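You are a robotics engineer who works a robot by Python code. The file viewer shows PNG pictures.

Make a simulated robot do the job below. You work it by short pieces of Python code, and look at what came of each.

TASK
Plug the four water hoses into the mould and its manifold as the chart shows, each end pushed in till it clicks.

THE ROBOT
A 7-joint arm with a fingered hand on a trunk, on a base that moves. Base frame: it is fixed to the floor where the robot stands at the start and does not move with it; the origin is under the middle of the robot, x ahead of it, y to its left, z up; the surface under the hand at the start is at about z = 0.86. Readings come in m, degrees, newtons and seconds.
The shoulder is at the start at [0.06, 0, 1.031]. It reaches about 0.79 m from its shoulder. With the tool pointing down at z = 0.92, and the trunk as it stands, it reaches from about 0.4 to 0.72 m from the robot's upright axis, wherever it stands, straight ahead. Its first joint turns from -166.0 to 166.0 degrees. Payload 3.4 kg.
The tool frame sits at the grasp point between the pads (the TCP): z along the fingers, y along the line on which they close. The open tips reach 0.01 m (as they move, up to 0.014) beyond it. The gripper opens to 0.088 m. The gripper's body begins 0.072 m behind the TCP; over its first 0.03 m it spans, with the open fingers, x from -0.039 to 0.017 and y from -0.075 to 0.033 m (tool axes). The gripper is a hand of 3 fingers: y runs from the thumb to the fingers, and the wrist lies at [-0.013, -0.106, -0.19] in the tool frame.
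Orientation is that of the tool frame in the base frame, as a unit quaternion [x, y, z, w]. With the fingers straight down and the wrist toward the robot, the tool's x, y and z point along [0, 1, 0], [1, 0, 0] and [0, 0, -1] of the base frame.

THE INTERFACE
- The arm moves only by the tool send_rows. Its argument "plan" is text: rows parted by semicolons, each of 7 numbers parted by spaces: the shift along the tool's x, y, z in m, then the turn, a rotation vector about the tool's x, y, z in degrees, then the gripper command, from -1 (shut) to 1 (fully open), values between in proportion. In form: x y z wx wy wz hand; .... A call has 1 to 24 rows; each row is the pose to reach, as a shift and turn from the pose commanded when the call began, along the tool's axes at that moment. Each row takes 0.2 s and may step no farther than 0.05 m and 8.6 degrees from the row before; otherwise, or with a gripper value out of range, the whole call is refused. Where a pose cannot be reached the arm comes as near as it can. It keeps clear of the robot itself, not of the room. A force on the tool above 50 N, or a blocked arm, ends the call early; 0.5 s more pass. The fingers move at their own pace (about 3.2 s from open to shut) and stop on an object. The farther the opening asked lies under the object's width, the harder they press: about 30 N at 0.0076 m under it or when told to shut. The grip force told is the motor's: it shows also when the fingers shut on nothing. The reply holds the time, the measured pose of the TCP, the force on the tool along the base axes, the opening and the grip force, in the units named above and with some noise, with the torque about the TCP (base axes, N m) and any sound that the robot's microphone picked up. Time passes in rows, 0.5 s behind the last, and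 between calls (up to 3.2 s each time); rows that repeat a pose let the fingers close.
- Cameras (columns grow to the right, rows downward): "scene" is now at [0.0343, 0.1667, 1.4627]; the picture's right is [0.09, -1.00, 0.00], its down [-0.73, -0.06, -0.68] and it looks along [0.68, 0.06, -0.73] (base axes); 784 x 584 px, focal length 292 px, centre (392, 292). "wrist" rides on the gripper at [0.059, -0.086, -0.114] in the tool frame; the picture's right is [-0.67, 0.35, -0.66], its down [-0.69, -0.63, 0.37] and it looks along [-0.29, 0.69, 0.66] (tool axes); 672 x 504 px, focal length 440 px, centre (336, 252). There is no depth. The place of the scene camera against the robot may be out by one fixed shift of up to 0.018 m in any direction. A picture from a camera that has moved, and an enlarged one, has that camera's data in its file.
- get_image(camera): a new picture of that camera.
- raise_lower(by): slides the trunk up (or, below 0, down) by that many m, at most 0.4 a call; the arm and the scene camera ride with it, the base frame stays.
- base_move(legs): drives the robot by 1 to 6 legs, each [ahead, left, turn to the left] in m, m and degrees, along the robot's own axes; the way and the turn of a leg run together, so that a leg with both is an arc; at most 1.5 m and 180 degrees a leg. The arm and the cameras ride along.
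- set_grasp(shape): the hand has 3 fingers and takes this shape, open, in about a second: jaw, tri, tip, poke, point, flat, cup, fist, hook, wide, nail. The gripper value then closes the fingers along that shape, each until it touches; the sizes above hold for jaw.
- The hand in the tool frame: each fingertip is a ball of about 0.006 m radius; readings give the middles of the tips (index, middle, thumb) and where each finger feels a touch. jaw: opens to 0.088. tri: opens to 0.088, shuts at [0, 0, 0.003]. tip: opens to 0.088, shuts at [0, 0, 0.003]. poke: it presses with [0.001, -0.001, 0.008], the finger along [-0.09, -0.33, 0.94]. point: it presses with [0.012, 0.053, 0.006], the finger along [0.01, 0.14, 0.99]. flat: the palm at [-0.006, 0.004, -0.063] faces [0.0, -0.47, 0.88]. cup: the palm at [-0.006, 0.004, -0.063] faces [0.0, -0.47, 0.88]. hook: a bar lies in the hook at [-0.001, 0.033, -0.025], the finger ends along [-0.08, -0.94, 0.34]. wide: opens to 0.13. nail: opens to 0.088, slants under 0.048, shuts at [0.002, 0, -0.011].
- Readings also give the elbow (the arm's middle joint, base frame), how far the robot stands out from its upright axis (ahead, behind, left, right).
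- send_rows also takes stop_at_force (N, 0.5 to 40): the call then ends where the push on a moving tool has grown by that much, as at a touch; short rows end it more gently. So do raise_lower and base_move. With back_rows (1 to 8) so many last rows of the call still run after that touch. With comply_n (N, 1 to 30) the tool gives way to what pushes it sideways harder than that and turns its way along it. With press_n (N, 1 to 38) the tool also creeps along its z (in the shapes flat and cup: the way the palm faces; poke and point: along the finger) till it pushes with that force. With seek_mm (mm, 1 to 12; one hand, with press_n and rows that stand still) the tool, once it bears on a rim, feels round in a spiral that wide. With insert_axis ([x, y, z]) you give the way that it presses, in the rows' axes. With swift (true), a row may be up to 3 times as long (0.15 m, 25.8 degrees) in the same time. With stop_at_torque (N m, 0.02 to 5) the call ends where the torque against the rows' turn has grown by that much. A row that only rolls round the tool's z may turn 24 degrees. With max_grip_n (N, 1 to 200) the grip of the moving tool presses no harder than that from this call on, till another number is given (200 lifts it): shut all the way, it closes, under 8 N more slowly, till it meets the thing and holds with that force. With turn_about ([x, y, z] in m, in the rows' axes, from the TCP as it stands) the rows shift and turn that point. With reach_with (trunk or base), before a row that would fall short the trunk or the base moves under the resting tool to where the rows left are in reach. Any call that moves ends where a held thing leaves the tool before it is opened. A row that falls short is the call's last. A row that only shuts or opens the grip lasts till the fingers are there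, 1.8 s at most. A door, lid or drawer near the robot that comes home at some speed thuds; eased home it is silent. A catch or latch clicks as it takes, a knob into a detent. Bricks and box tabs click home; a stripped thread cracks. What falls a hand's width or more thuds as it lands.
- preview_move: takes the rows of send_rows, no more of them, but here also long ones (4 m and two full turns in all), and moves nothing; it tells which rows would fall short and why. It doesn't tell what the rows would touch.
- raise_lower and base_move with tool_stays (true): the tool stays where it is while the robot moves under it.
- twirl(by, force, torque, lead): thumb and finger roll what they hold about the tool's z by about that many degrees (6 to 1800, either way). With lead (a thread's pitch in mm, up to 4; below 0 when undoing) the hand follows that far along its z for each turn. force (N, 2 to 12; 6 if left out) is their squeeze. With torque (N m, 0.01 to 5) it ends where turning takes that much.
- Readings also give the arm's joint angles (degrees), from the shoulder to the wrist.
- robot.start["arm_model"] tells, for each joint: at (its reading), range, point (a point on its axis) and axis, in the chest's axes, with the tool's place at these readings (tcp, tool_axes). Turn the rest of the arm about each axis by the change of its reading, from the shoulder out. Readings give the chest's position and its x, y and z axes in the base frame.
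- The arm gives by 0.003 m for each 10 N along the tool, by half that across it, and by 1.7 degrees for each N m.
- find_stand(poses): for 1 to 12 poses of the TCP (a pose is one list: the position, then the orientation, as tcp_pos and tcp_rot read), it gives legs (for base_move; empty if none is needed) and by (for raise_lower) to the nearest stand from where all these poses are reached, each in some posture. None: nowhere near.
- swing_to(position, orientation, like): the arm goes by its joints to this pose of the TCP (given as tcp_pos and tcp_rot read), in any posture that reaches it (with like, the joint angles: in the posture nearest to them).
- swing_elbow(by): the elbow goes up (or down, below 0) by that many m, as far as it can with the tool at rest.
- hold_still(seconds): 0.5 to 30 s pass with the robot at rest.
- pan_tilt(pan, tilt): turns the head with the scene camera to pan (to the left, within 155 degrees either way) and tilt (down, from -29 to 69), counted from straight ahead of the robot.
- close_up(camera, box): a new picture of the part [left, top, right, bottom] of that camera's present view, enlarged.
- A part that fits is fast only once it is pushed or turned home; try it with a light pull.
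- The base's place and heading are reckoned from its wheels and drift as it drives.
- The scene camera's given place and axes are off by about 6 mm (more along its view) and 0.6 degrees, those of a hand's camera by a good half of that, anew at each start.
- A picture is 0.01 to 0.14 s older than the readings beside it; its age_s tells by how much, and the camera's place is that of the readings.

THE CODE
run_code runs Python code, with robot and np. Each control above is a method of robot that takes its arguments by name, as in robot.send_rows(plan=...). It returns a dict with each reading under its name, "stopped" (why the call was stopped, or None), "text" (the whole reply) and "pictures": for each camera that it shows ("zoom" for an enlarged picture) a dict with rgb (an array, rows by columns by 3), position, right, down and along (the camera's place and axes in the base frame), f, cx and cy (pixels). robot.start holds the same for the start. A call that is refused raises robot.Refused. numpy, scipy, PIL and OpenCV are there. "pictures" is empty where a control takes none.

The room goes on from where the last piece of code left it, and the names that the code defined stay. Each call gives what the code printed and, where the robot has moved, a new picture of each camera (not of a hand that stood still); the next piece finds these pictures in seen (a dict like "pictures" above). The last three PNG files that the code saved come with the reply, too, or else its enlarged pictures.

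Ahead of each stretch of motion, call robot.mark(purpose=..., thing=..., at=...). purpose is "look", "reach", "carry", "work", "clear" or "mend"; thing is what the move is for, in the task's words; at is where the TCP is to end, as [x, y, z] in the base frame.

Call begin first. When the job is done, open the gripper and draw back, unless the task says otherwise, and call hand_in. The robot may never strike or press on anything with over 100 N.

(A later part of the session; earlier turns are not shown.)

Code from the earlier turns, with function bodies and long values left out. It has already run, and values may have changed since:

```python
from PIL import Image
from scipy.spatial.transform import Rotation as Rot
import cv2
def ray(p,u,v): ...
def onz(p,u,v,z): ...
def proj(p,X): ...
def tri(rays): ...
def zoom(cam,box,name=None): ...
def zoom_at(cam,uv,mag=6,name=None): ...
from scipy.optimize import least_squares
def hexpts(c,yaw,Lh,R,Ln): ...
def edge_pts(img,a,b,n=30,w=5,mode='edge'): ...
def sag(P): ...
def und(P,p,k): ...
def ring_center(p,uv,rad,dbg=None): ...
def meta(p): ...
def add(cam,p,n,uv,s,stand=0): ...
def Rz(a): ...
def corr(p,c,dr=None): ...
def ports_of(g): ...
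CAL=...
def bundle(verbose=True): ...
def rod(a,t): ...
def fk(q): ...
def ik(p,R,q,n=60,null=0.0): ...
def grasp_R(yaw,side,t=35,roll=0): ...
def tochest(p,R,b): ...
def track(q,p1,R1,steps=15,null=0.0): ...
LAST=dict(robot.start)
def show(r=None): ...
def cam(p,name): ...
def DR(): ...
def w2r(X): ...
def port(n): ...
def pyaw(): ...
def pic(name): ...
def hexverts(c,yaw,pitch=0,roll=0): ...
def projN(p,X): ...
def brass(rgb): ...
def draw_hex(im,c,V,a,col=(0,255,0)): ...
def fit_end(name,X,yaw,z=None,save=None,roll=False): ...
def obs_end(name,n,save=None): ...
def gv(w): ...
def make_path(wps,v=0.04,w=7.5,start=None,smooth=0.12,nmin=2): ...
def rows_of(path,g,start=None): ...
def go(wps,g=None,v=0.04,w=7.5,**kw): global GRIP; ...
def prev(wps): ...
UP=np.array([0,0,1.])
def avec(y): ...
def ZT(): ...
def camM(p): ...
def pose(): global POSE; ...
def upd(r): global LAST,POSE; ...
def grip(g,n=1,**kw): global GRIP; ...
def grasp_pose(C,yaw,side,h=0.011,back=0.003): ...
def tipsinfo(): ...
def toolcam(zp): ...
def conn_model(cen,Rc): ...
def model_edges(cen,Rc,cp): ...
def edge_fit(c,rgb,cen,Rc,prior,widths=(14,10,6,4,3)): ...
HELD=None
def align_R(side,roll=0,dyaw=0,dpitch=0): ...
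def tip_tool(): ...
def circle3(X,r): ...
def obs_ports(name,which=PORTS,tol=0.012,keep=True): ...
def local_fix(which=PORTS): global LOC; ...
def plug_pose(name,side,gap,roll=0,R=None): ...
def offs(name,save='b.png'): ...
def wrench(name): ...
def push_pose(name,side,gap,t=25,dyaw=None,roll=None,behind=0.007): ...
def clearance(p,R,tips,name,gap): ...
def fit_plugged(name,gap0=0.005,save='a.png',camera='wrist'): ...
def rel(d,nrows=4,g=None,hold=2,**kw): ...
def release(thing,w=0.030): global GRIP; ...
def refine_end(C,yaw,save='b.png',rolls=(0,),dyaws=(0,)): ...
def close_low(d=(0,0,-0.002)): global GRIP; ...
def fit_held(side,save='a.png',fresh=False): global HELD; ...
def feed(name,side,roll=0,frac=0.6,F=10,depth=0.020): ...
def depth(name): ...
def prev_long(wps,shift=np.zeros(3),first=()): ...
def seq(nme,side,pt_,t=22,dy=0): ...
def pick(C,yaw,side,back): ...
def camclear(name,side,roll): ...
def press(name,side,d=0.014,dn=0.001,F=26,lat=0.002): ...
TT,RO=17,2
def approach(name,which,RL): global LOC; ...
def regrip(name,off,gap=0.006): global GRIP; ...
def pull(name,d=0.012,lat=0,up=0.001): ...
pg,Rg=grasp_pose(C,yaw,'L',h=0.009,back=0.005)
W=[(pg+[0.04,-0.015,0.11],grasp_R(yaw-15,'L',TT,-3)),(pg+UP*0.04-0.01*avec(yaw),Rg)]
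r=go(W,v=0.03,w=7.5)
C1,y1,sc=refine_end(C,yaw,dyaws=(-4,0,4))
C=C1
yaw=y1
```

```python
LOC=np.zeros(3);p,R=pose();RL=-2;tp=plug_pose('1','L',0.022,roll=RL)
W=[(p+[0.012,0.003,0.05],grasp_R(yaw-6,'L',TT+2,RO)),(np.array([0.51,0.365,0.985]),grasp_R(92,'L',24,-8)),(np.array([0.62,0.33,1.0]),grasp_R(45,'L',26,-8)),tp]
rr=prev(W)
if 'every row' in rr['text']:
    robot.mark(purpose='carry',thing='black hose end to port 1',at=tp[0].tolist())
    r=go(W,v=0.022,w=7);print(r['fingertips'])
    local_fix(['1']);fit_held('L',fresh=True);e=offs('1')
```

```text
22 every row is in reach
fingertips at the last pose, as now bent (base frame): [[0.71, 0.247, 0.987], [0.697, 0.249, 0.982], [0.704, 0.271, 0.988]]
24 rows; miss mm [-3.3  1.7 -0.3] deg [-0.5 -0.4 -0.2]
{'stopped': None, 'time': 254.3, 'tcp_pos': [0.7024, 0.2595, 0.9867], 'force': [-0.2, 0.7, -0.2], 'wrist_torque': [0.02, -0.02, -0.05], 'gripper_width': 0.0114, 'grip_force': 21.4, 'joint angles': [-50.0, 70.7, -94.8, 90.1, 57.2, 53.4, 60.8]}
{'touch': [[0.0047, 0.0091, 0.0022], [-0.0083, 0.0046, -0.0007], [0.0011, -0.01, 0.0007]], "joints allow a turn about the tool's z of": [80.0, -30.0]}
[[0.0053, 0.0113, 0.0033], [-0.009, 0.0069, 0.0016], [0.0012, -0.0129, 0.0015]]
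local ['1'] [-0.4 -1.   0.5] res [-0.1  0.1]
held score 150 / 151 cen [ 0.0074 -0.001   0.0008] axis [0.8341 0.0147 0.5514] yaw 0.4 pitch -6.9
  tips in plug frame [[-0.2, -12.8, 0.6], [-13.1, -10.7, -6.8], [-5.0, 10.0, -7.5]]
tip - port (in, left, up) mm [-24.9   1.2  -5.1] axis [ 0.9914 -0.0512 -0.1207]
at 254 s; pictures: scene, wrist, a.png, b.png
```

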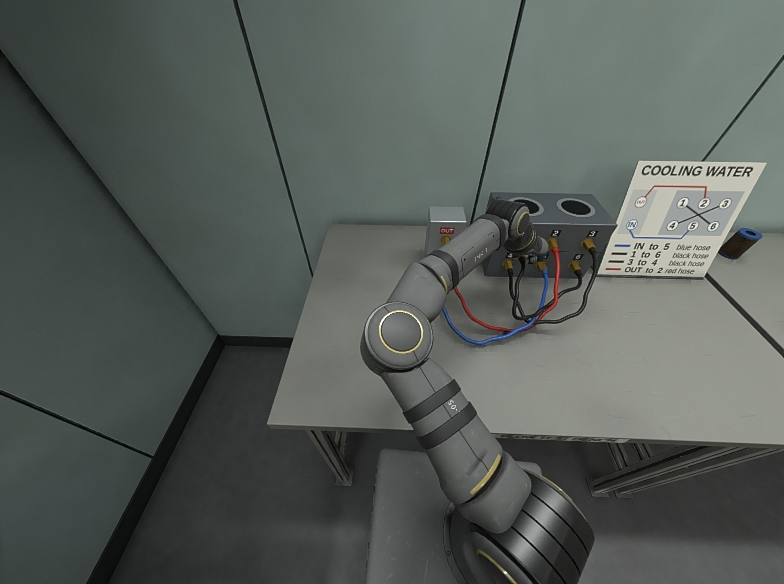

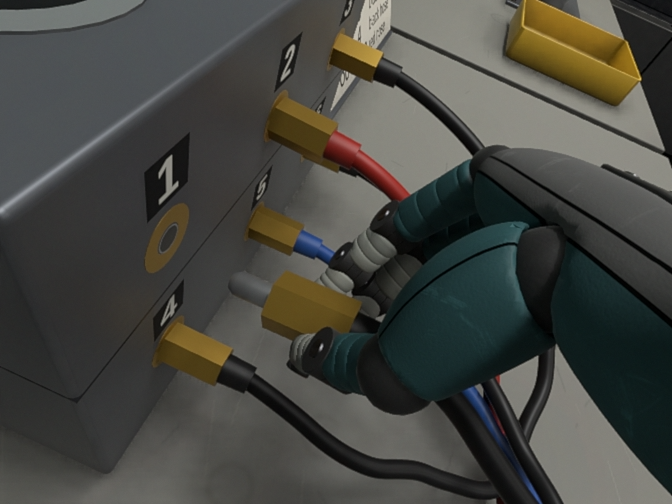

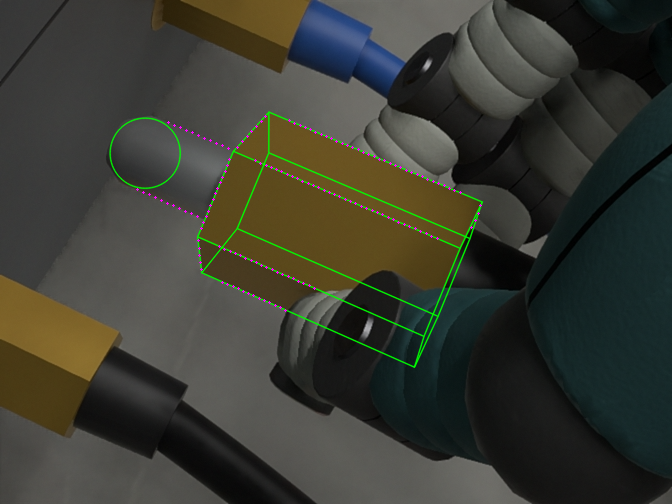

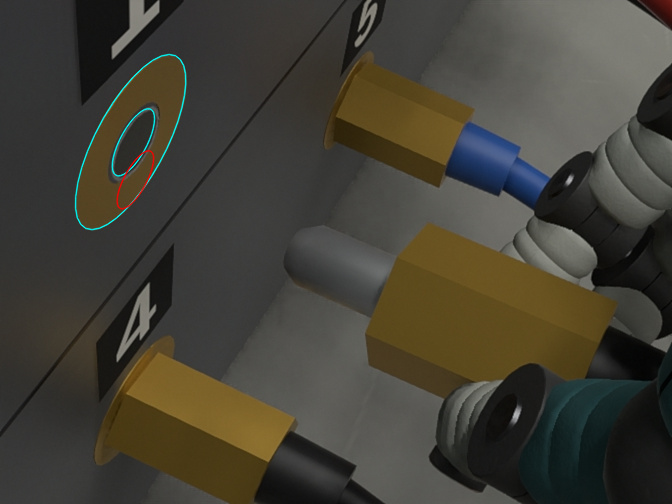

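```python
r=go([plug_pose('1','L',0.007,roll=RL)],v=0.008,w=3)
L0=LOC.copy();o=local_fix(['1'])
if not o: LOC=L0
fit_held('L');e=offs('1')
p,R=pose();zs=zoom_at('scene',(522,250),6);im=zs['rgb'].copy();V,a=conn_model(*HELD);draw_hex(im,cam(zs,'scene'),V@R.T+p,R@a)
Image.fromarray(np.hstack([cv2.resize(k[212:372,312:472],None,fx=4,fy=4,interpolation=cv2.INTER_CUBIC) for k in (im,zs['rgb'])])).save('d.png')
```

```text
5 rows; miss mm [ 1.2 -1.2  0.1] deg [ 0.1 -0.   0. ]
{'stopped': None, 'time': 255.8, 'tcp_pos': [0.7212, 0.2556, 0.9876], 'force': [-0.1, 0.1, 0.3], 'wrist_torque': [0.02, -0.03, 0.0], 'gripper_width': 0.0125, 'grip_force': 20.8, 'joint angles': [-49.8, 69.6, -92.8, 92.3, 64.1, 45.7, 56.8]}
{'touch': [[0.0001, 0.0081, 0.0031], [-0.0079, 0.0047, 0.0002], [-0.0012, -0.0109, 0.0005]], "joints allow a turn about the tool's z of": [90.0, -20.0]}
local ['1'] [-0.5 -1.9  0.9] res [-0.2  0.3]
held score 149 / 149 cen [ 0.0049 -0.0014  0.0006] axis [0.8136 0.0687 0.5773] yaw 0.4 pitch -2.0
  tips in plug frame [[-2.4, -13.8, 1.0], [-10.7, -11.7, -6.4], [-5.6, 10.1, -8.9]]
tip - port (in, left, up) mm [-8.  -1.7 -2.7] axis [ 0.998  -0.0524 -0.0346]
at 258 s; pictures: scene, wrist, a.png, b.png, d.png
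```

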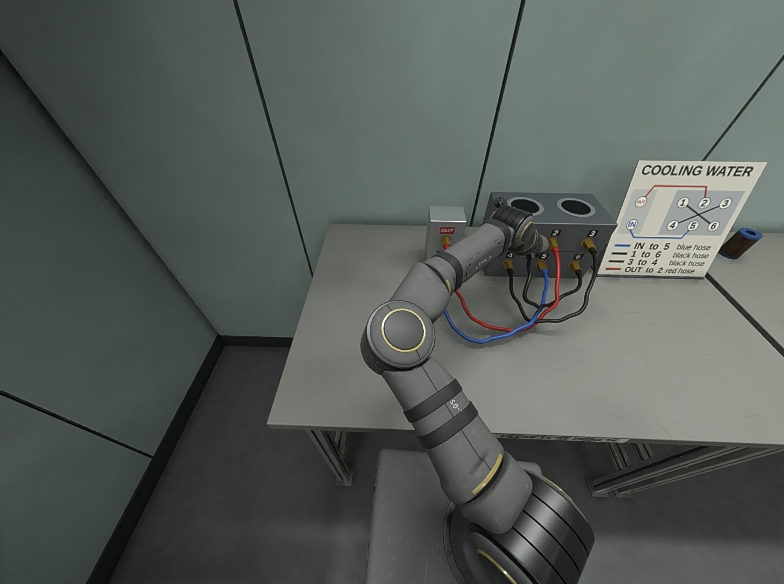

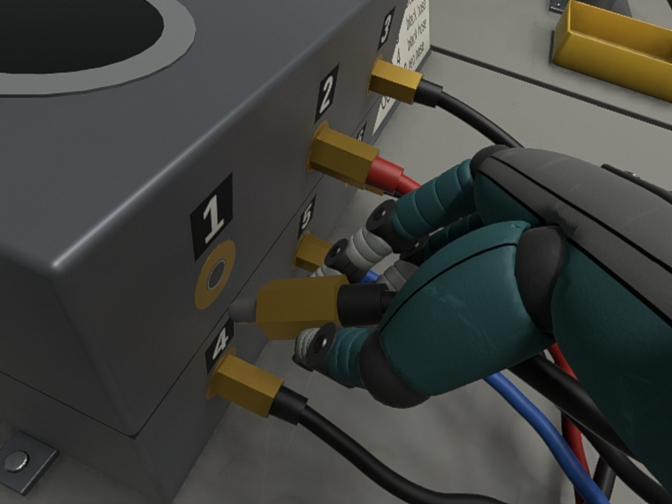

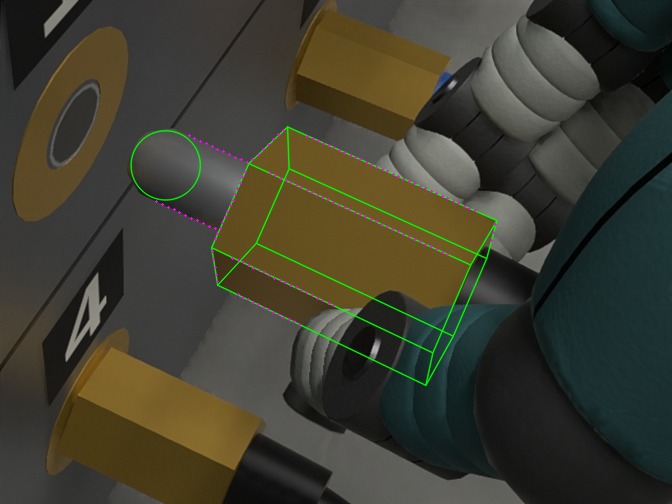

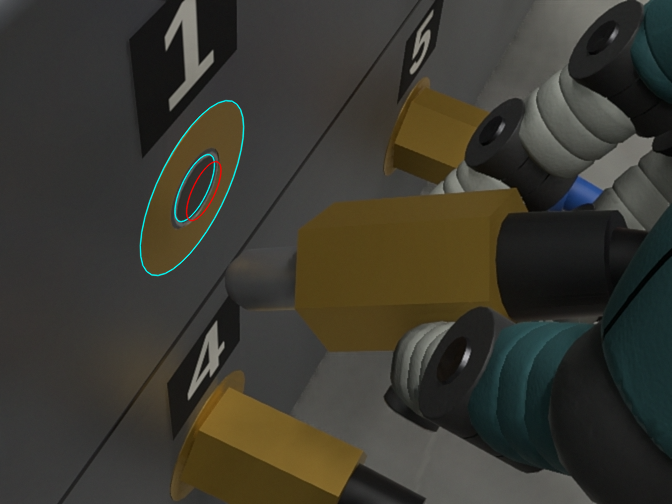

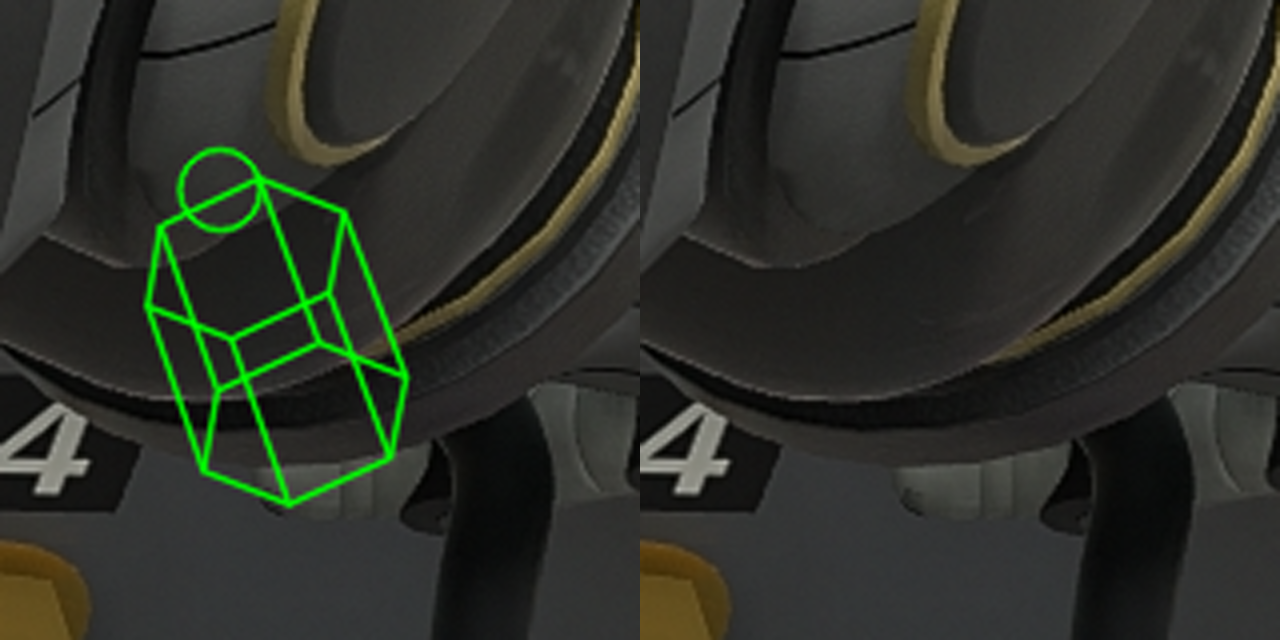

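```python
r=upd(robot.hold_still(seconds=0.5));show();print(r['fingertips'])
def fit_held_from(cen0,axes,save='a.png',uv=(300,310)):
    global HELD
    zp=zoom_at('wrist',uv,2.8);c=toolcam(zp)
    cands=[]
    for a in axes:
        a=np.array(a,float);a/=np.linalg.norm(a);y=np.array([0,-1.,0]);y-=a*(a@y);y/=np.linalg.norm(y);M=np.c_[a,y,np.cross(a,y)]
        for ro in (0,20,40): cands.append((cen0,M@rod([1,0,0],np.radians(ro))))
    res=max((edge_fit(c,zp['rgb'],a,b,lambda c_,R_:[0],widths=(26,18,12,8,5,4,3)) for a,b in cands),key=lambda r:r[2])
    cen,Rc,sc,Us=res;HELD=(cen,Rc);im=zp['rgb'].copy();draw_hex(im,c,*conn_model(cen,Rc));Image.fromarray(np.hstack([im,zp['rgb']])).save(save)
    p,R=pose();a=R@Rc[:,0];print('held score',sc,'/',len(Us),'cen',cen,'axis',Rc[:,0],'yaw %.1f pitch %.1f'%(np.degrees(np.arctan2(a[1],a[0])),np.degrees(np.arcsin(a[2]))))
    print('  tips in plug frame',((np.array(LAST['fingertips'])-cen)@Rc*1e3).round(1).tolist())
ct=toolcam(pic('wrist'));o,d=ray(ct,300,307);cen0=o+d*0.147
fit_held_from(cen0,[(0.55,-0.35,0.75),(0.45,-0.25,0.85),(0.62,-0.42,0.66),(0.4,-0.1,0.9)])
```

```text
{'stopped': None, 'time': 258.5, 'tcp_pos': [0.7213, 0.2556, 0.9876], 'force': [-0.6, -0.3, 0.1], 'wrist_torque': [0.0, -0.02, -0.04], 'gripper_width': 0.0069, 'grip_force': 20.6, 'joint angles': [-49.8, 69.7, -92.8, 92.3, 64.1, 45.6, 56.8]}
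{'mean force': [0.01, 0.22, -0.42], 'touch': [[0.0058, 0.0097, 0.0037], [-0.0054, 0.0039, -0.0022], [0.001, -0.0075, 0.0015]]}
[[0.0077, 0.0128, 0.0038], [-0.0097, 0.003, 0.0008], [-0.0004, -0.0119, 0.002]]
held score 138 / 141 cen [0.0097 0.0006 0.0021] axis [ 0.4462 -0.121   0.8867] yaw 13.4 pitch -29.2
  tips in plug frame [[-0.9, -12.3, 2.0], [-10.1, -7.0, -15.2], [-3.1, 9.0, -12.9]]
at 258 s; pictures: scene, wrist, a.png
```

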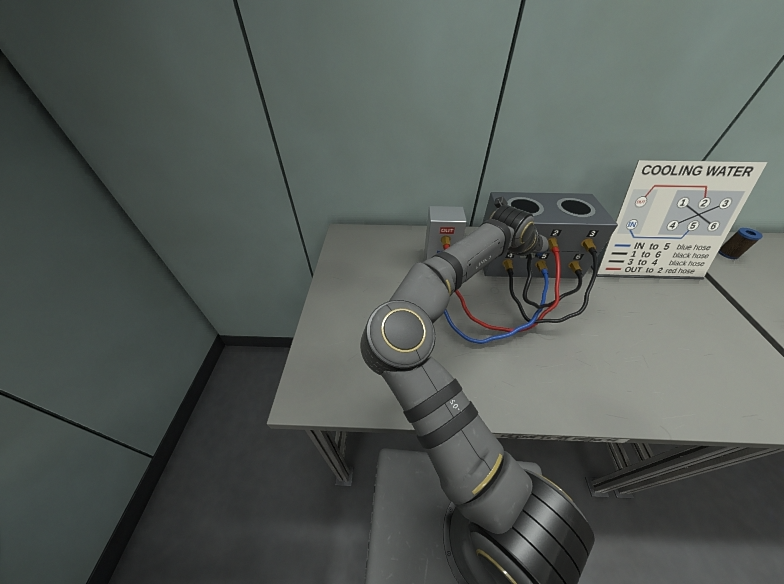

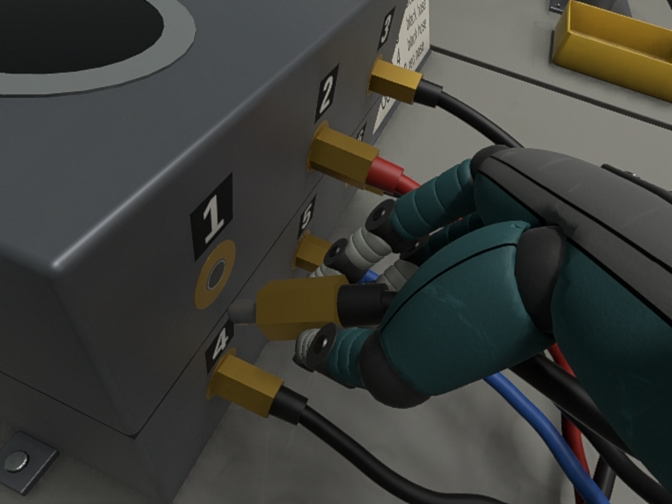

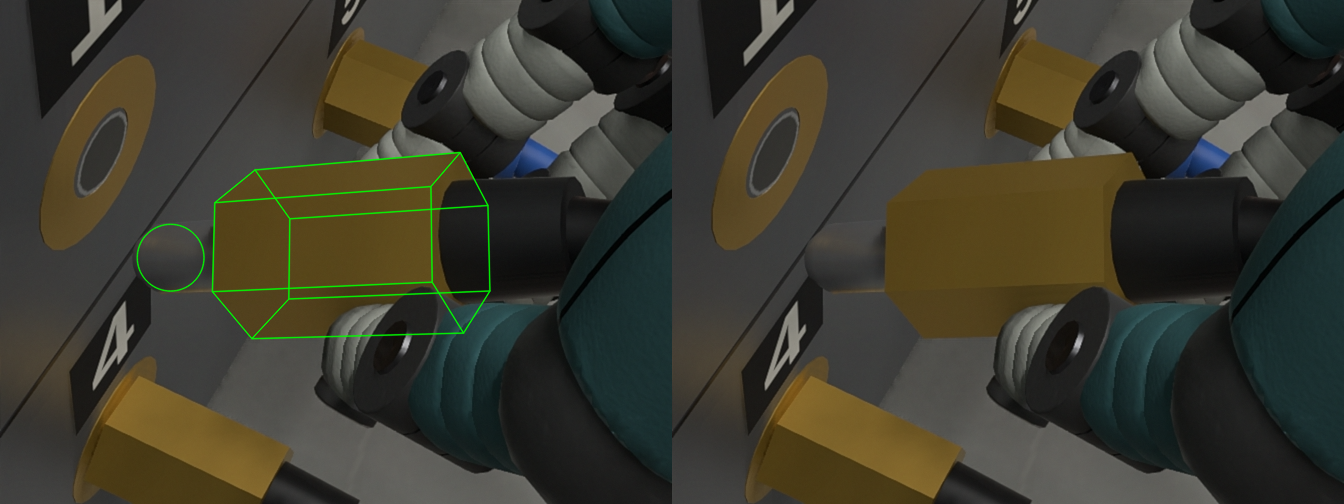

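```python
print(HELD)
print(pose())
a=robot.get_image(camera='wrist'); b=robot.get_image(camera='scene')
from PIL import Image
Image.fromarray(a['pictures']['wrist']['rgb']).save('w.png'); Image.fromarray(b['pictures']['scene']['rgb']).save('s.png')
```

```text
(array([0.0097, 0.0006, 0.0021]), array([[ 0.4462,  0.2645,  0.8549],
       [-0.121 , -0.9287,  0.3505],
       [ 0.8867, -0.2599, -0.3824]]))
(array([0.7209, 0.2561, 0.9878]), array([[ 0.8329,  0.0737,  0.5485],
       [ 0.0418, -0.9966,  0.0703],
       [ 0.5519, -0.0356, -0.8332]]))
at 258 s; pictures: w.png, s.png
```

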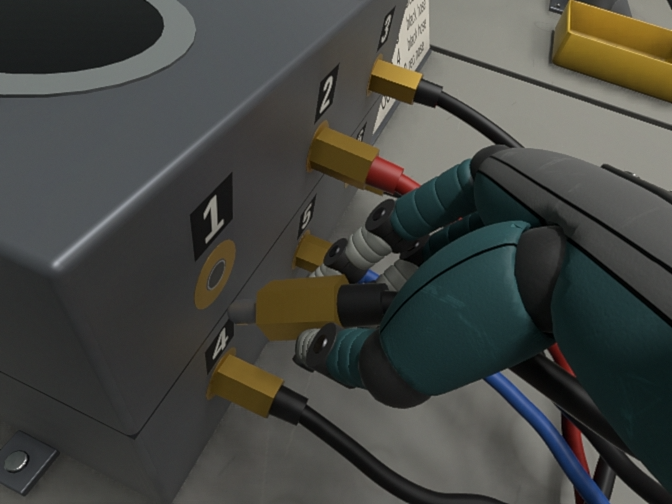

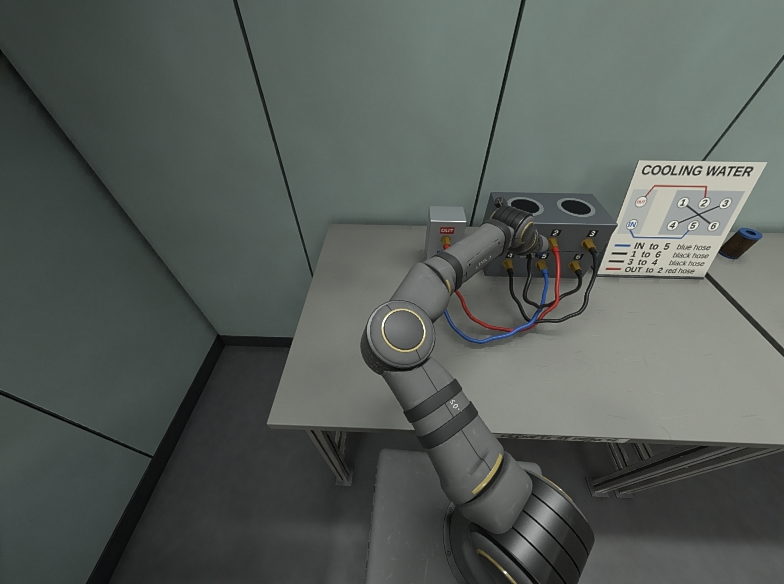

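```python
offs('1')
for rl in (10,-2,-15,-25,-35):
    pp,RR=plug_pose('1','L',0.010,roll=rl)
    print(rl,'tcp',pp,'z',RR[:,2],'wrist',pp+RR@np.array([-0.013,-0.106,-0.19]),'cam',pp+RR@np.array([0.059,-0.086,-0.114]), 'turn', np.degrees(Rot.from_matrix(RR@pose()[1].T).as_rotvec()))
    prev([(pp,RR)])
print(LAST['text'])
```

```text
tip - port (in, left, up) mm [ -7.3   2.5 -15.2] axis [ 0.8595  0.1514 -0.4882]
10 tcp [0.717  0.2574 0.9839] z [ 0.896  -0.1321 -0.4239] wrist [0.5478 0.3851 1.0346] cam [0.6462 0.3646 1.0699] turn [-11.5327 -31.04    -5.5573]
7 every row is in reach
fingertips at the last pose, as now bent (base frame): [[0.723, 0.244, 0.991], [0.713, 0.252, 0.976], [0.72, 0.267, 0.982]]
-2 tcp [0.7169 0.259  0.9841] z [ 0.8906 -0.0401 -0.453 ] wrist [0.5485 0.3732 1.0623] cam [0.6473 0.3459 1.0913] turn [  0.1092 -29.5382  -8.6751]
7 every row is in reach
fingertips at the last pose, as now bent (base frame): [[0.723, 0.245, 0.989], [0.713, 0.256, 0.975], [0.72, 0.269, 0.984]]
-15 tcp [0.7168 0.2607 0.9846] z [ 0.8845  0.064  -0.4622] wrist [0.5496 0.3541 1.0887] cam [0.6488 0.3212 1.1095] turn [ 12.7072 -27.6669 -11.9768]
7 every row is in reach
fingertips at the last pose, as now bent (base frame): [[0.723, 0.246, 0.986], [0.713, 0.26, 0.975], [0.719, 0.271, 0.987]]
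-25 tcp [0.7167 0.2619 0.9853] z [ 0.8798  0.144  -0.4531] wrist [0.5507 0.3357 1.1056] cam [0.6501 0.2997 1.1195] turn [ 22.3861 -26.0541 -14.4622]
7 every row is in reach
fingertips at the last pose, as now bent (base frame): [[0.723, 0.247, 0.984], [0.713, 0.263, 0.976], [0.719, 0.272, 0.99]]
-35 tcp [0.7167 0.2629 0.9862] z [ 0.8752  0.2211 -0.4302] wrist [0.5519 0.3146 1.1192] cam [0.6514 0.2769 1.1255] turn [ 32.0529 -24.2895 -16.8996]
8 every row is in reach
fingertips at the last pose, as now bent (base frame): [[0.723, 0.249, 0.982], [0.713, 0.265, 0.978], [0.719, 0.272, 0.992]]
time: 258.5
tcp_pos: [0.7213, 0.2556, 0.9876]
tcp_rot: [0.957, 0.031, 0.287, -0.028]
force: [-0.6, -0.3, 0.1]
mean force: [0.01, 0.22, -0.42]
wrist_torque: [0.0, -0.02, -0.04]
gripper_width: 0.0069
grip_force: 20.6
shape: jaw
fingertips: [[0.0077, 0.0128, 0.0038], [-0.0097, 0.003, 0.0008], [-0.0004, -0.0119, 0.002]]
touch: [[0.0058, 0.0097, 0.0037], [-0.0054, 0.0039, -0.0022], [0.001, -0.0075, 0.0015]]
joint angles: [-49.8, 69.7, -92.8, 92.3, 64.1, 45.6, 56.8]
elbow: [0.3517, 0.5336, 1.1237]
trunk travel left (down, up): [-0.504, 0.086]
robot x, y, heading: [0.1101, 0.3752, 0.2]
stands out: [0.632, 0.269, 0.264, 0.264]
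chest position: [0.1079, 0.3717, 1.03]
chest axes: [[1.0, 0.0036, 0.0], [-0.0036, 1.0, -0.0008], [0.0, 0.0008, 1.0]]
head pan, tilt: [4.9, 47.3]
at 258 s; pictures: scene, wrist, b.png
```

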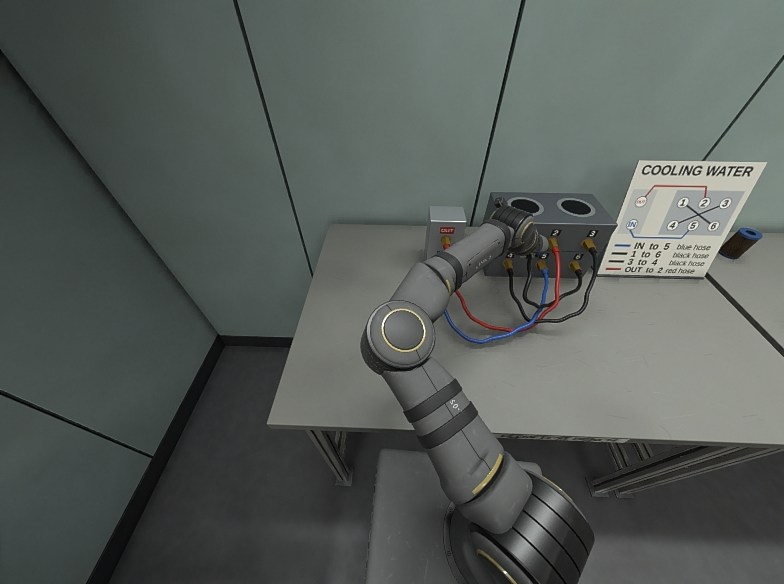

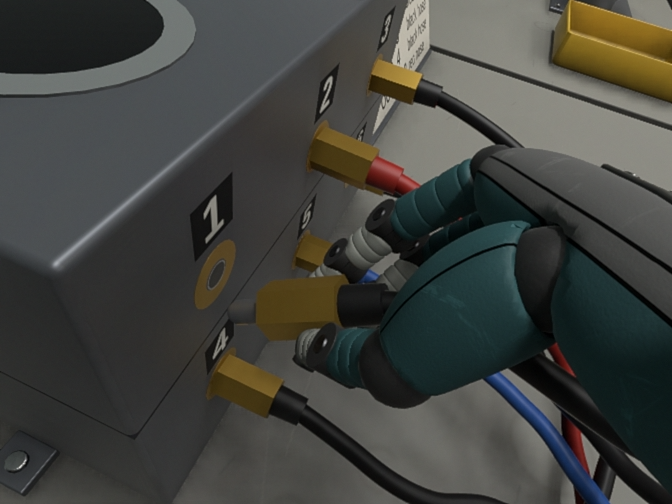

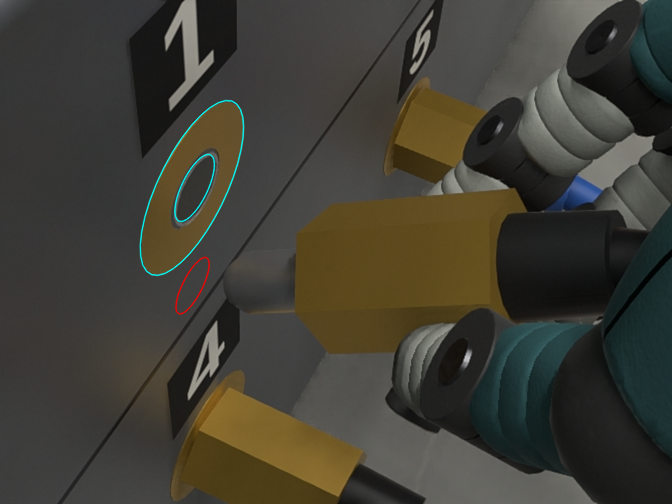

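```python
RL=-7
pp,RR=plug_pose('1','L',0.008,roll=RL)
robot.mark(purpose='carry',thing='black hose end to port 1',at=pp.tolist())
r=go([(pp,RR)],v=0.01,w=4.5)
fit_held('L'); local_fix(['1']); offs('1')
print(LAST['touch'],LAST['fingertips'])
```

```text
9 rows; miss mm [-0.9  0.7 -0.5] deg [-0.1  0.2 -0.1]
{'stopped': None, 'time': 260.9, 'tcp_pos': [0.7187, 0.2592, 0.9854], 'force': [-1.1, 1.2, -0.3], 'wrist_torque': [0.02, -0.01, -0.02], 'gripper_width': 0.006, 'grip_force': 18.1, 'joint angles': [-60.5, 70.2, -86.5, 109.9, 88.6, 17.3, 60.4]}
{'touch': [[0.0085, 0.0078, 0.0043], [-0.0051, 0.0004, -0.0008], [0.003, -0.0103, 0.0018]], "joints allow a turn about the tool's z of": [180.0, 0.0]}
held score 152 / 155 cen [ 0.01   -0.0004  0.002 ] axis [0.509  0.0808 0.8569] yaw -8.7 pitch 2.4
  tips in plug frame [[1.4, -11.7, 3.3], [-10.9, -10.8, -11.9], [-4.3, 7.2, -11.4]]
local [] [0. 0. 0.] res []
tip - port (in, left, up) mm [-10.   -6.5   2.2] axis [ 0.9771 -0.2087  0.0421]
[[0.0085, 0.0078, 0.0043], [-0.0051, 0.0004, -0.0008], [0.003, -0.0103, 0.0018]] [[0.0075, 0.0114, 0.004], [-0.0092, 0.0019, 0.0005], [0.003, -0.0128, 0.0023]]
at 262 s; pictures: scene, wrist, a.png, b.png
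```

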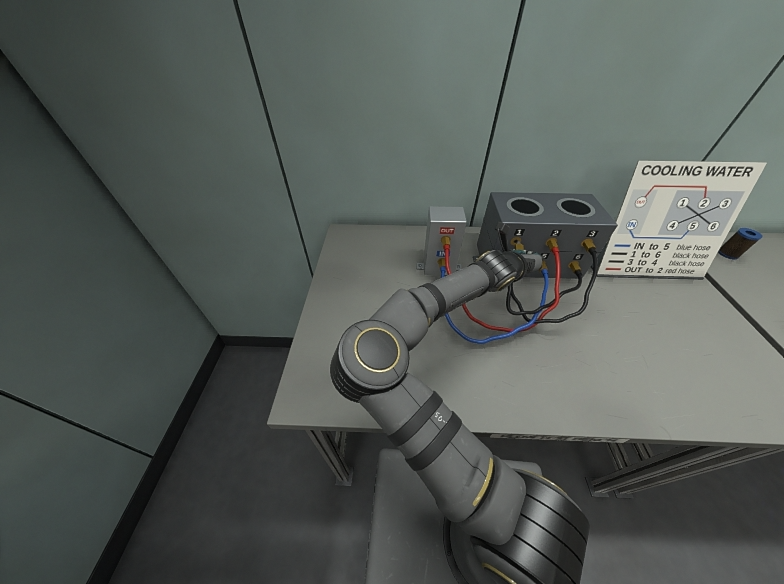

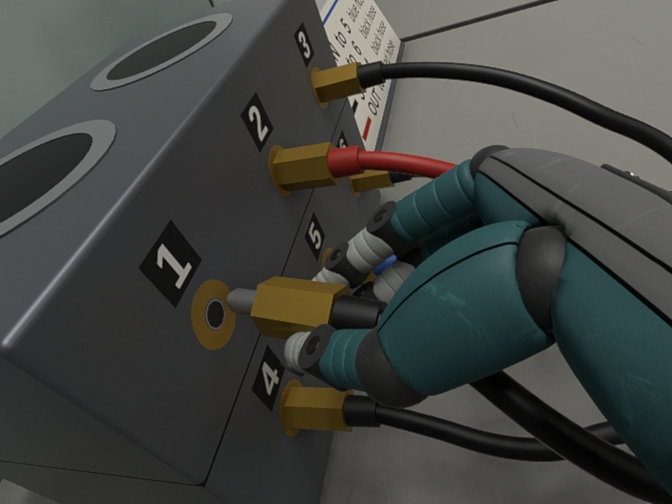

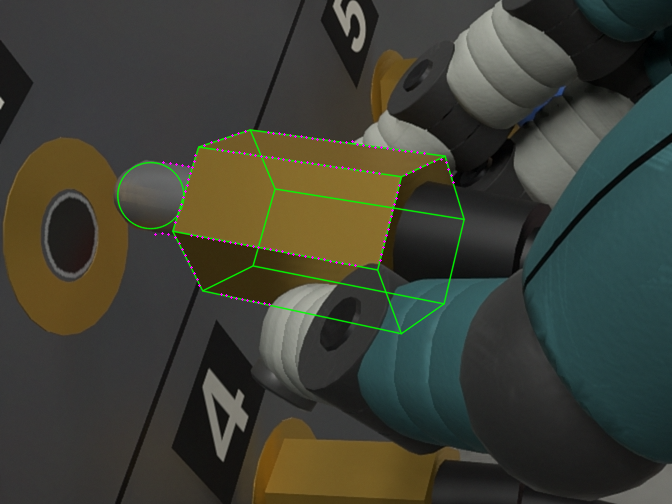

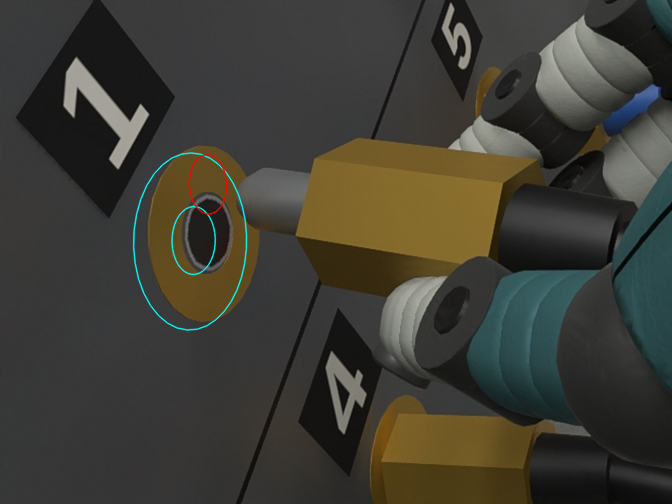

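```python
def hole_fix(name,prior=np.array([-0.0005,-0.0019,0.0009])):
    global LOC
    X0=port(name)+prior
    z=zoom_at('wrist',proj(cam(pic('wrist'),'wrist'),X0),4);c=cam(z,'wrist');im=z['rgb']
    b=brass(im)>0
    # outer edge of the brass ring along rays
    def f(x,pts):
        P=projN(c,circle3(port(name)+x,0.013));P=np.vstack([P,P[:1]]).astype(np.float32)
        d=np.array([cv2.pointPolygonTest(P,(float(u),float(v)),True) for u,v in pts])
        return np.r_[d/2.0/np.sqrt(len(pts)/4),(x-prior)/0.0012]
    u0=proj(c,X0);P=projN(c,circle3(X0,0.013));pts=[]
    for q in P:
        s=np.linspace(0.7,1.35,120);U=u0+s[:,None]*(q-u0);m=b[np.clip(U[:,1].astype(int),0,im.shape[0]-1),np.clip(U[:,0].astype(int),0,im.shape[1]-1)]
        if m[:8].all() and not m[-12:].any():
            k=np.where(m)[0].max();pts.append((U[k]+U[k+1])/2)
    pts=np.array(pts)
    s=least_squares(f,prior,x_scale=.001,diff_step=None,args=(pts,),loss='soft_l1',jac=lambda x,p:np.array([(f(x+e*5e-5,p)-f(x-e*5e-5,p))/1e-4 for e in np.eye(3)]).T)
    LOC=s.x;print('ring pts',len(pts),'LOC',(LOC*1e3).round(1),'rms px',np.sqrt(np.mean((s.fun[:-3]*2*np.sqrt(len(pts)/4))**2)).round(1))
hole_fix('1'); fit_held('L'); offs('1')
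pp,RR=plug_pose('1','L',0.007,roll=RL);print(pp,np.degrees(Rot.from_matrix(RR@pose()[1].T).as_rotvec()))
prev([(pp,RR)])
```

```text
ring pts 36 LOC [-1.2 -1.6 -0.4] rms px 7.1
held score 154 / 156 cen [ 0.0105 -0.0011  0.0018] axis [0.5355 0.0342 0.8438] yaw -6.2 pitch 4.4
  tips in plug frame [[0.7, -12.8, 2.3], [-11.5, -10.2, -12.7], [-4.0, 7.4, -11.1]]
tip - port (in, left, up) mm [-8.4 -3.1  4.2] axis [ 0.983  -0.1664  0.077 ]
[0.7184 0.2575 0.9824] [0.0671 4.4212 9.6033]
4 every row is in reach
fingertips at the last pose, as now bent (base frame): [[0.727, 0.246, 0.985], [0.716, 0.255, 0.975], [0.722, 0.27, 0.985]]
at 262 s; pictures: scene, wrist, a.png, b.png
```

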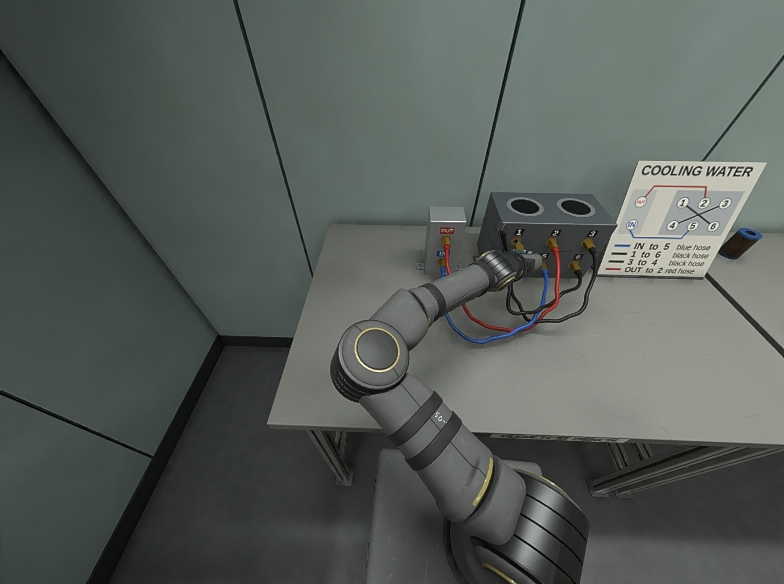

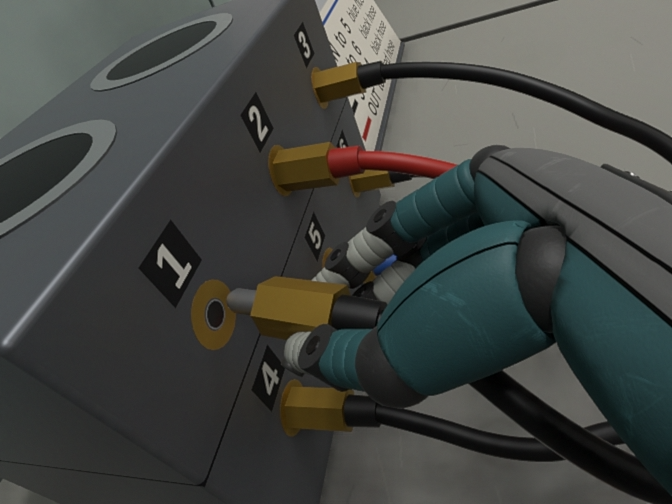

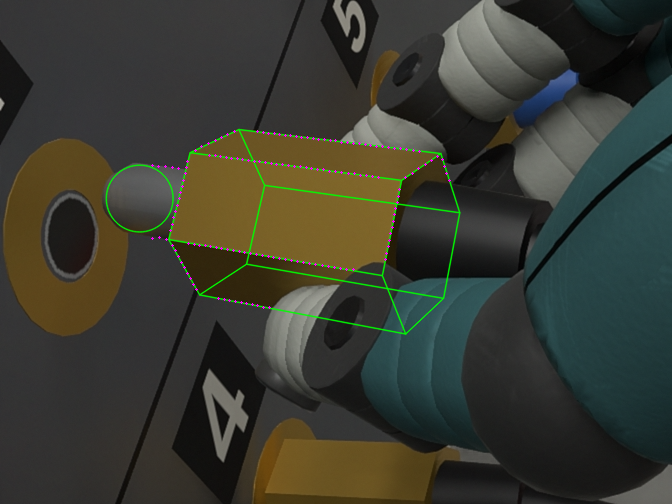

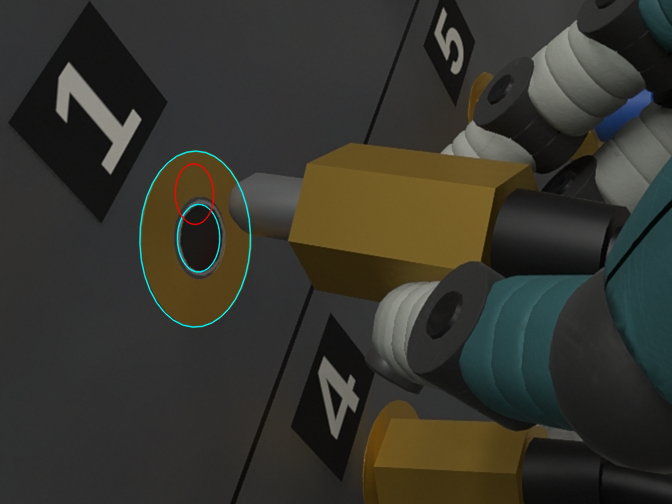

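```python
pp,RR=plug_pose('1','L',0.006,roll=RL)
robot.mark(purpose='carry',thing='black hose end to port 1',at=pp.tolist())
r=go([(pp,RR)],v=0.004,w=3.5)
hole_fix('1'); fit_held('L'); offs('1')
z=zoom_at('scene',proj(cam(pic('scene'),'scene'),port('1')),10);c=cam(z,'scene');im=z['rgb'].copy();p,R=pose()
im2=im.copy();draw_hex(im2,c,*conn_model(p+R@HELD[0],R@HELD[1]))
cv2.polylines(im2,[(projN(c,circle3(port('1')+LOC,0.013))*16-8).astype(np.int32)],True,(0,255,255),1,cv2.LINE_AA,4)
Image.fromarray(np.hstack([im,im2])).save('c.png')
print(LAST['touch'],LAST['fingertips'])
```

```text
6 rows; miss mm [ 0.7  0.1 -0.4] deg [ 0.3 -0.   0.1]
{'stopped': None, 'time': 263.5, 'tcp_pos': [0.7199, 0.2571, 0.9834], 'force': [0.4, 1.2, 0.7], 'wrist_torque': [-0.01, -0.03, -0.01], 'gripper_width': 0.0057, 'grip_force': 21.0, 'joint angles': [-56.6, 65.0, -86.1, 110.8, 107.1, 24.2, 29.7]}
{'touch': [[0.0042, 0.0073, 0.0038], [-0.0064, 0.0002, -0.0002], [0.0, -0.0101, 0.0015]], "joints allow a turn about the tool's z of": [160.0, -40.0]}
ring pts 33 LOC [-0.9 -1.1 -0. ] rms px 3.5
held score 157 / 159 cen [ 0.0093 -0.0019  0.0021] axis [ 0.501  -0.0076  0.8654] yaw 6.2 pitch -2.0
  tips in plug frame [[-0.7, -12.6, 1.0], [-9.6, -10.0, -12.2], [-5.1, 8.6, -12.1]]
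tip - port (in, left, up) mm [-6.1  1.9 -2.8] axis [ 0.9982  0.049  -0.0348]
[[0.0042, 0.0073, 0.0038], [-0.0064, 0.0002, -0.0002], [0.0, -0.0101, 0.0015]] [[0.0058, 0.0102, 0.0034], [-0.0085, 0.0031, 0.0013], [-0.0003, -0.0142, 0.0017]]
at 268 s; pictures: scene, wrist, a.png, b.png, c.png
```

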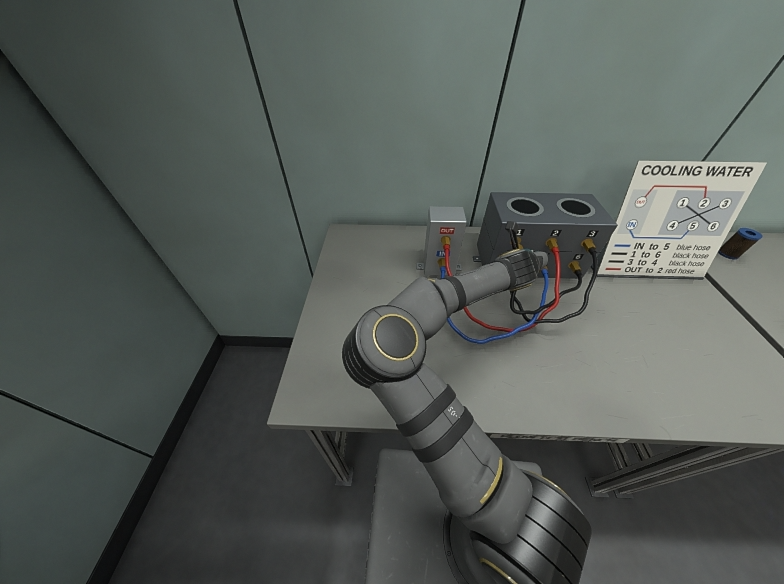

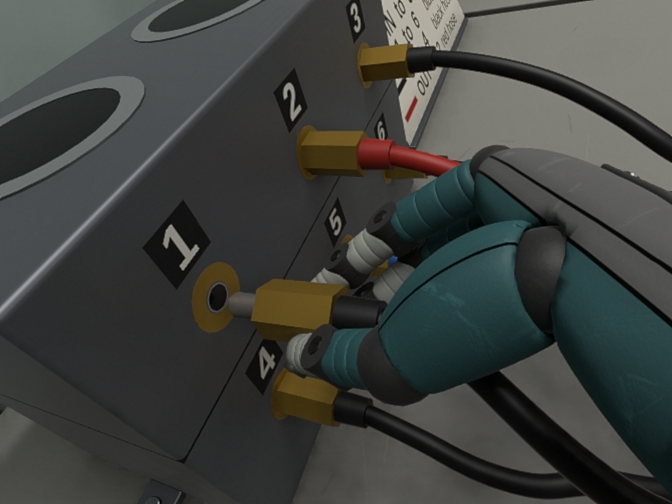

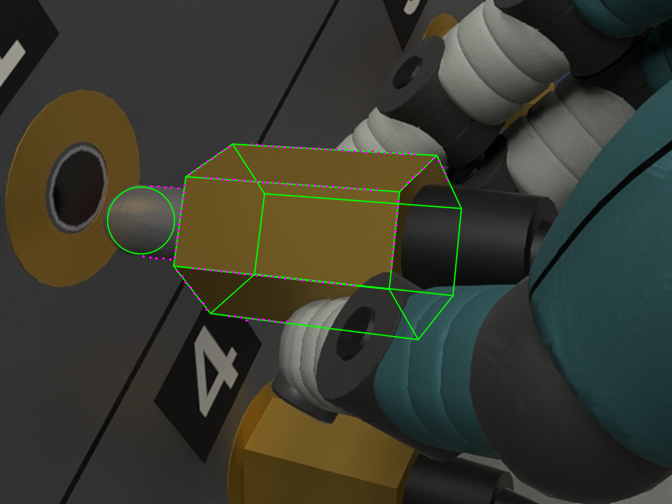

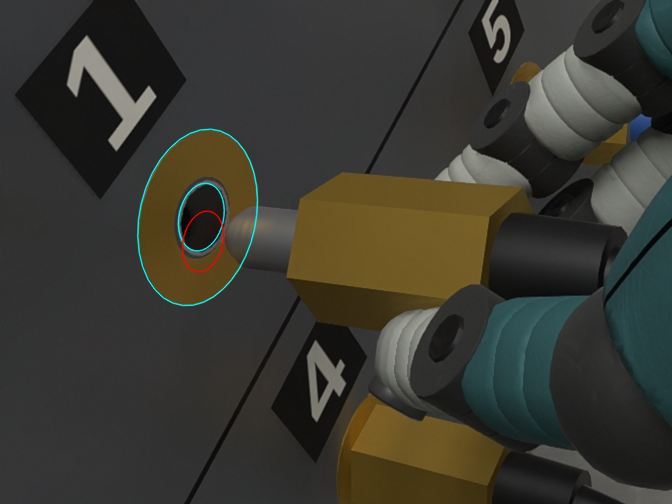

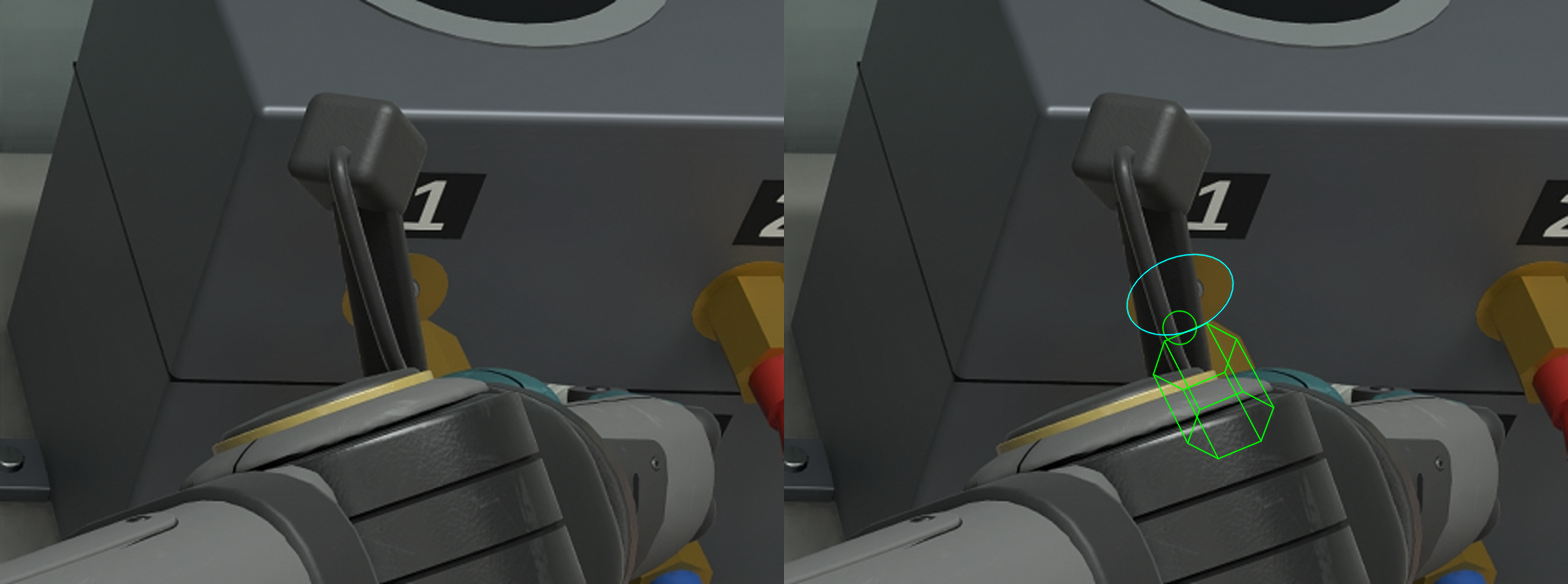

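```python
fit_held('L'); e=offs('1')
if abs(e[1])<0.005 and abs(e[2])<0.005 and e[0]<-0.003:
    r=feed('1','L',roll=RL,frac=0.4)
    print(r.get('heard'))
    print(depth('1'))
    print(LAST['touch'],LAST['fingertips'])
```

```text
held score 153 / 154 cen [ 0.009  -0.001   0.0023] axis [0.5023 0.0166 0.8645] yaw 4.8 pitch -2.1
  tips in plug frame [[-0.4, -11.6, 1.6], [-9.6, -10.0, -11.5], [-5.4, 8.7, -12.6]]
tip - port (in, left, up) mm [-6.   0.4 -3.3] axis [ 0.999   0.0249 -0.0363]
12 rows; miss mm [-10.1  -1.4   0. ] deg [ 0.1 -0.3 -0. ]
{'stopped': "stopped in row 11: the force on the tool changed by as much as was asked; the commanded pose now lies on the row's line, as far along as the tool got", 'time': 271.4, 'tcp_pos': [0.7366, 0.256, 0.9868], 'force': [-4.1, -1.0, -1.1], 'wrist_torque': [0.0, 0.0, -0.07], 'gripper_width': 0.0042, 'grip_force': 29.6, 'joint angles': [-54.0, 64.7, -84.2, 106.5, 103.8, 22.0, 34.1]}
{'touch': [[0.0048, 0.009, 0.0035], [-0.0056, 0.0003, 0.0007], [-0.0005, -0.0089, 0.0022]], "joints allow a turn about the tool's z of": [0.0, 0.0], 'stopped in row 11': "the force on the tool changed by as much as was asked; the commanded pose now lies on the row's line, as far along as the tool got"}
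on plug: F [4.2 0.8 1.1] M about socket [0.002 0.013 0.055]
None
0.009765168077486095
[[0.0048, 0.009, 0.0035], [-0.0056, 0.0003, 0.0007], [-0.0005, -0.0089, 0.0022]] [[0.0049, 0.0105, 0.0036], [-0.0085, 0.0031, 0.0013], [-0.0007, -0.0122, 0.0025]]
at 271 s; pictures: scene, wrist, a.png, b.png
```

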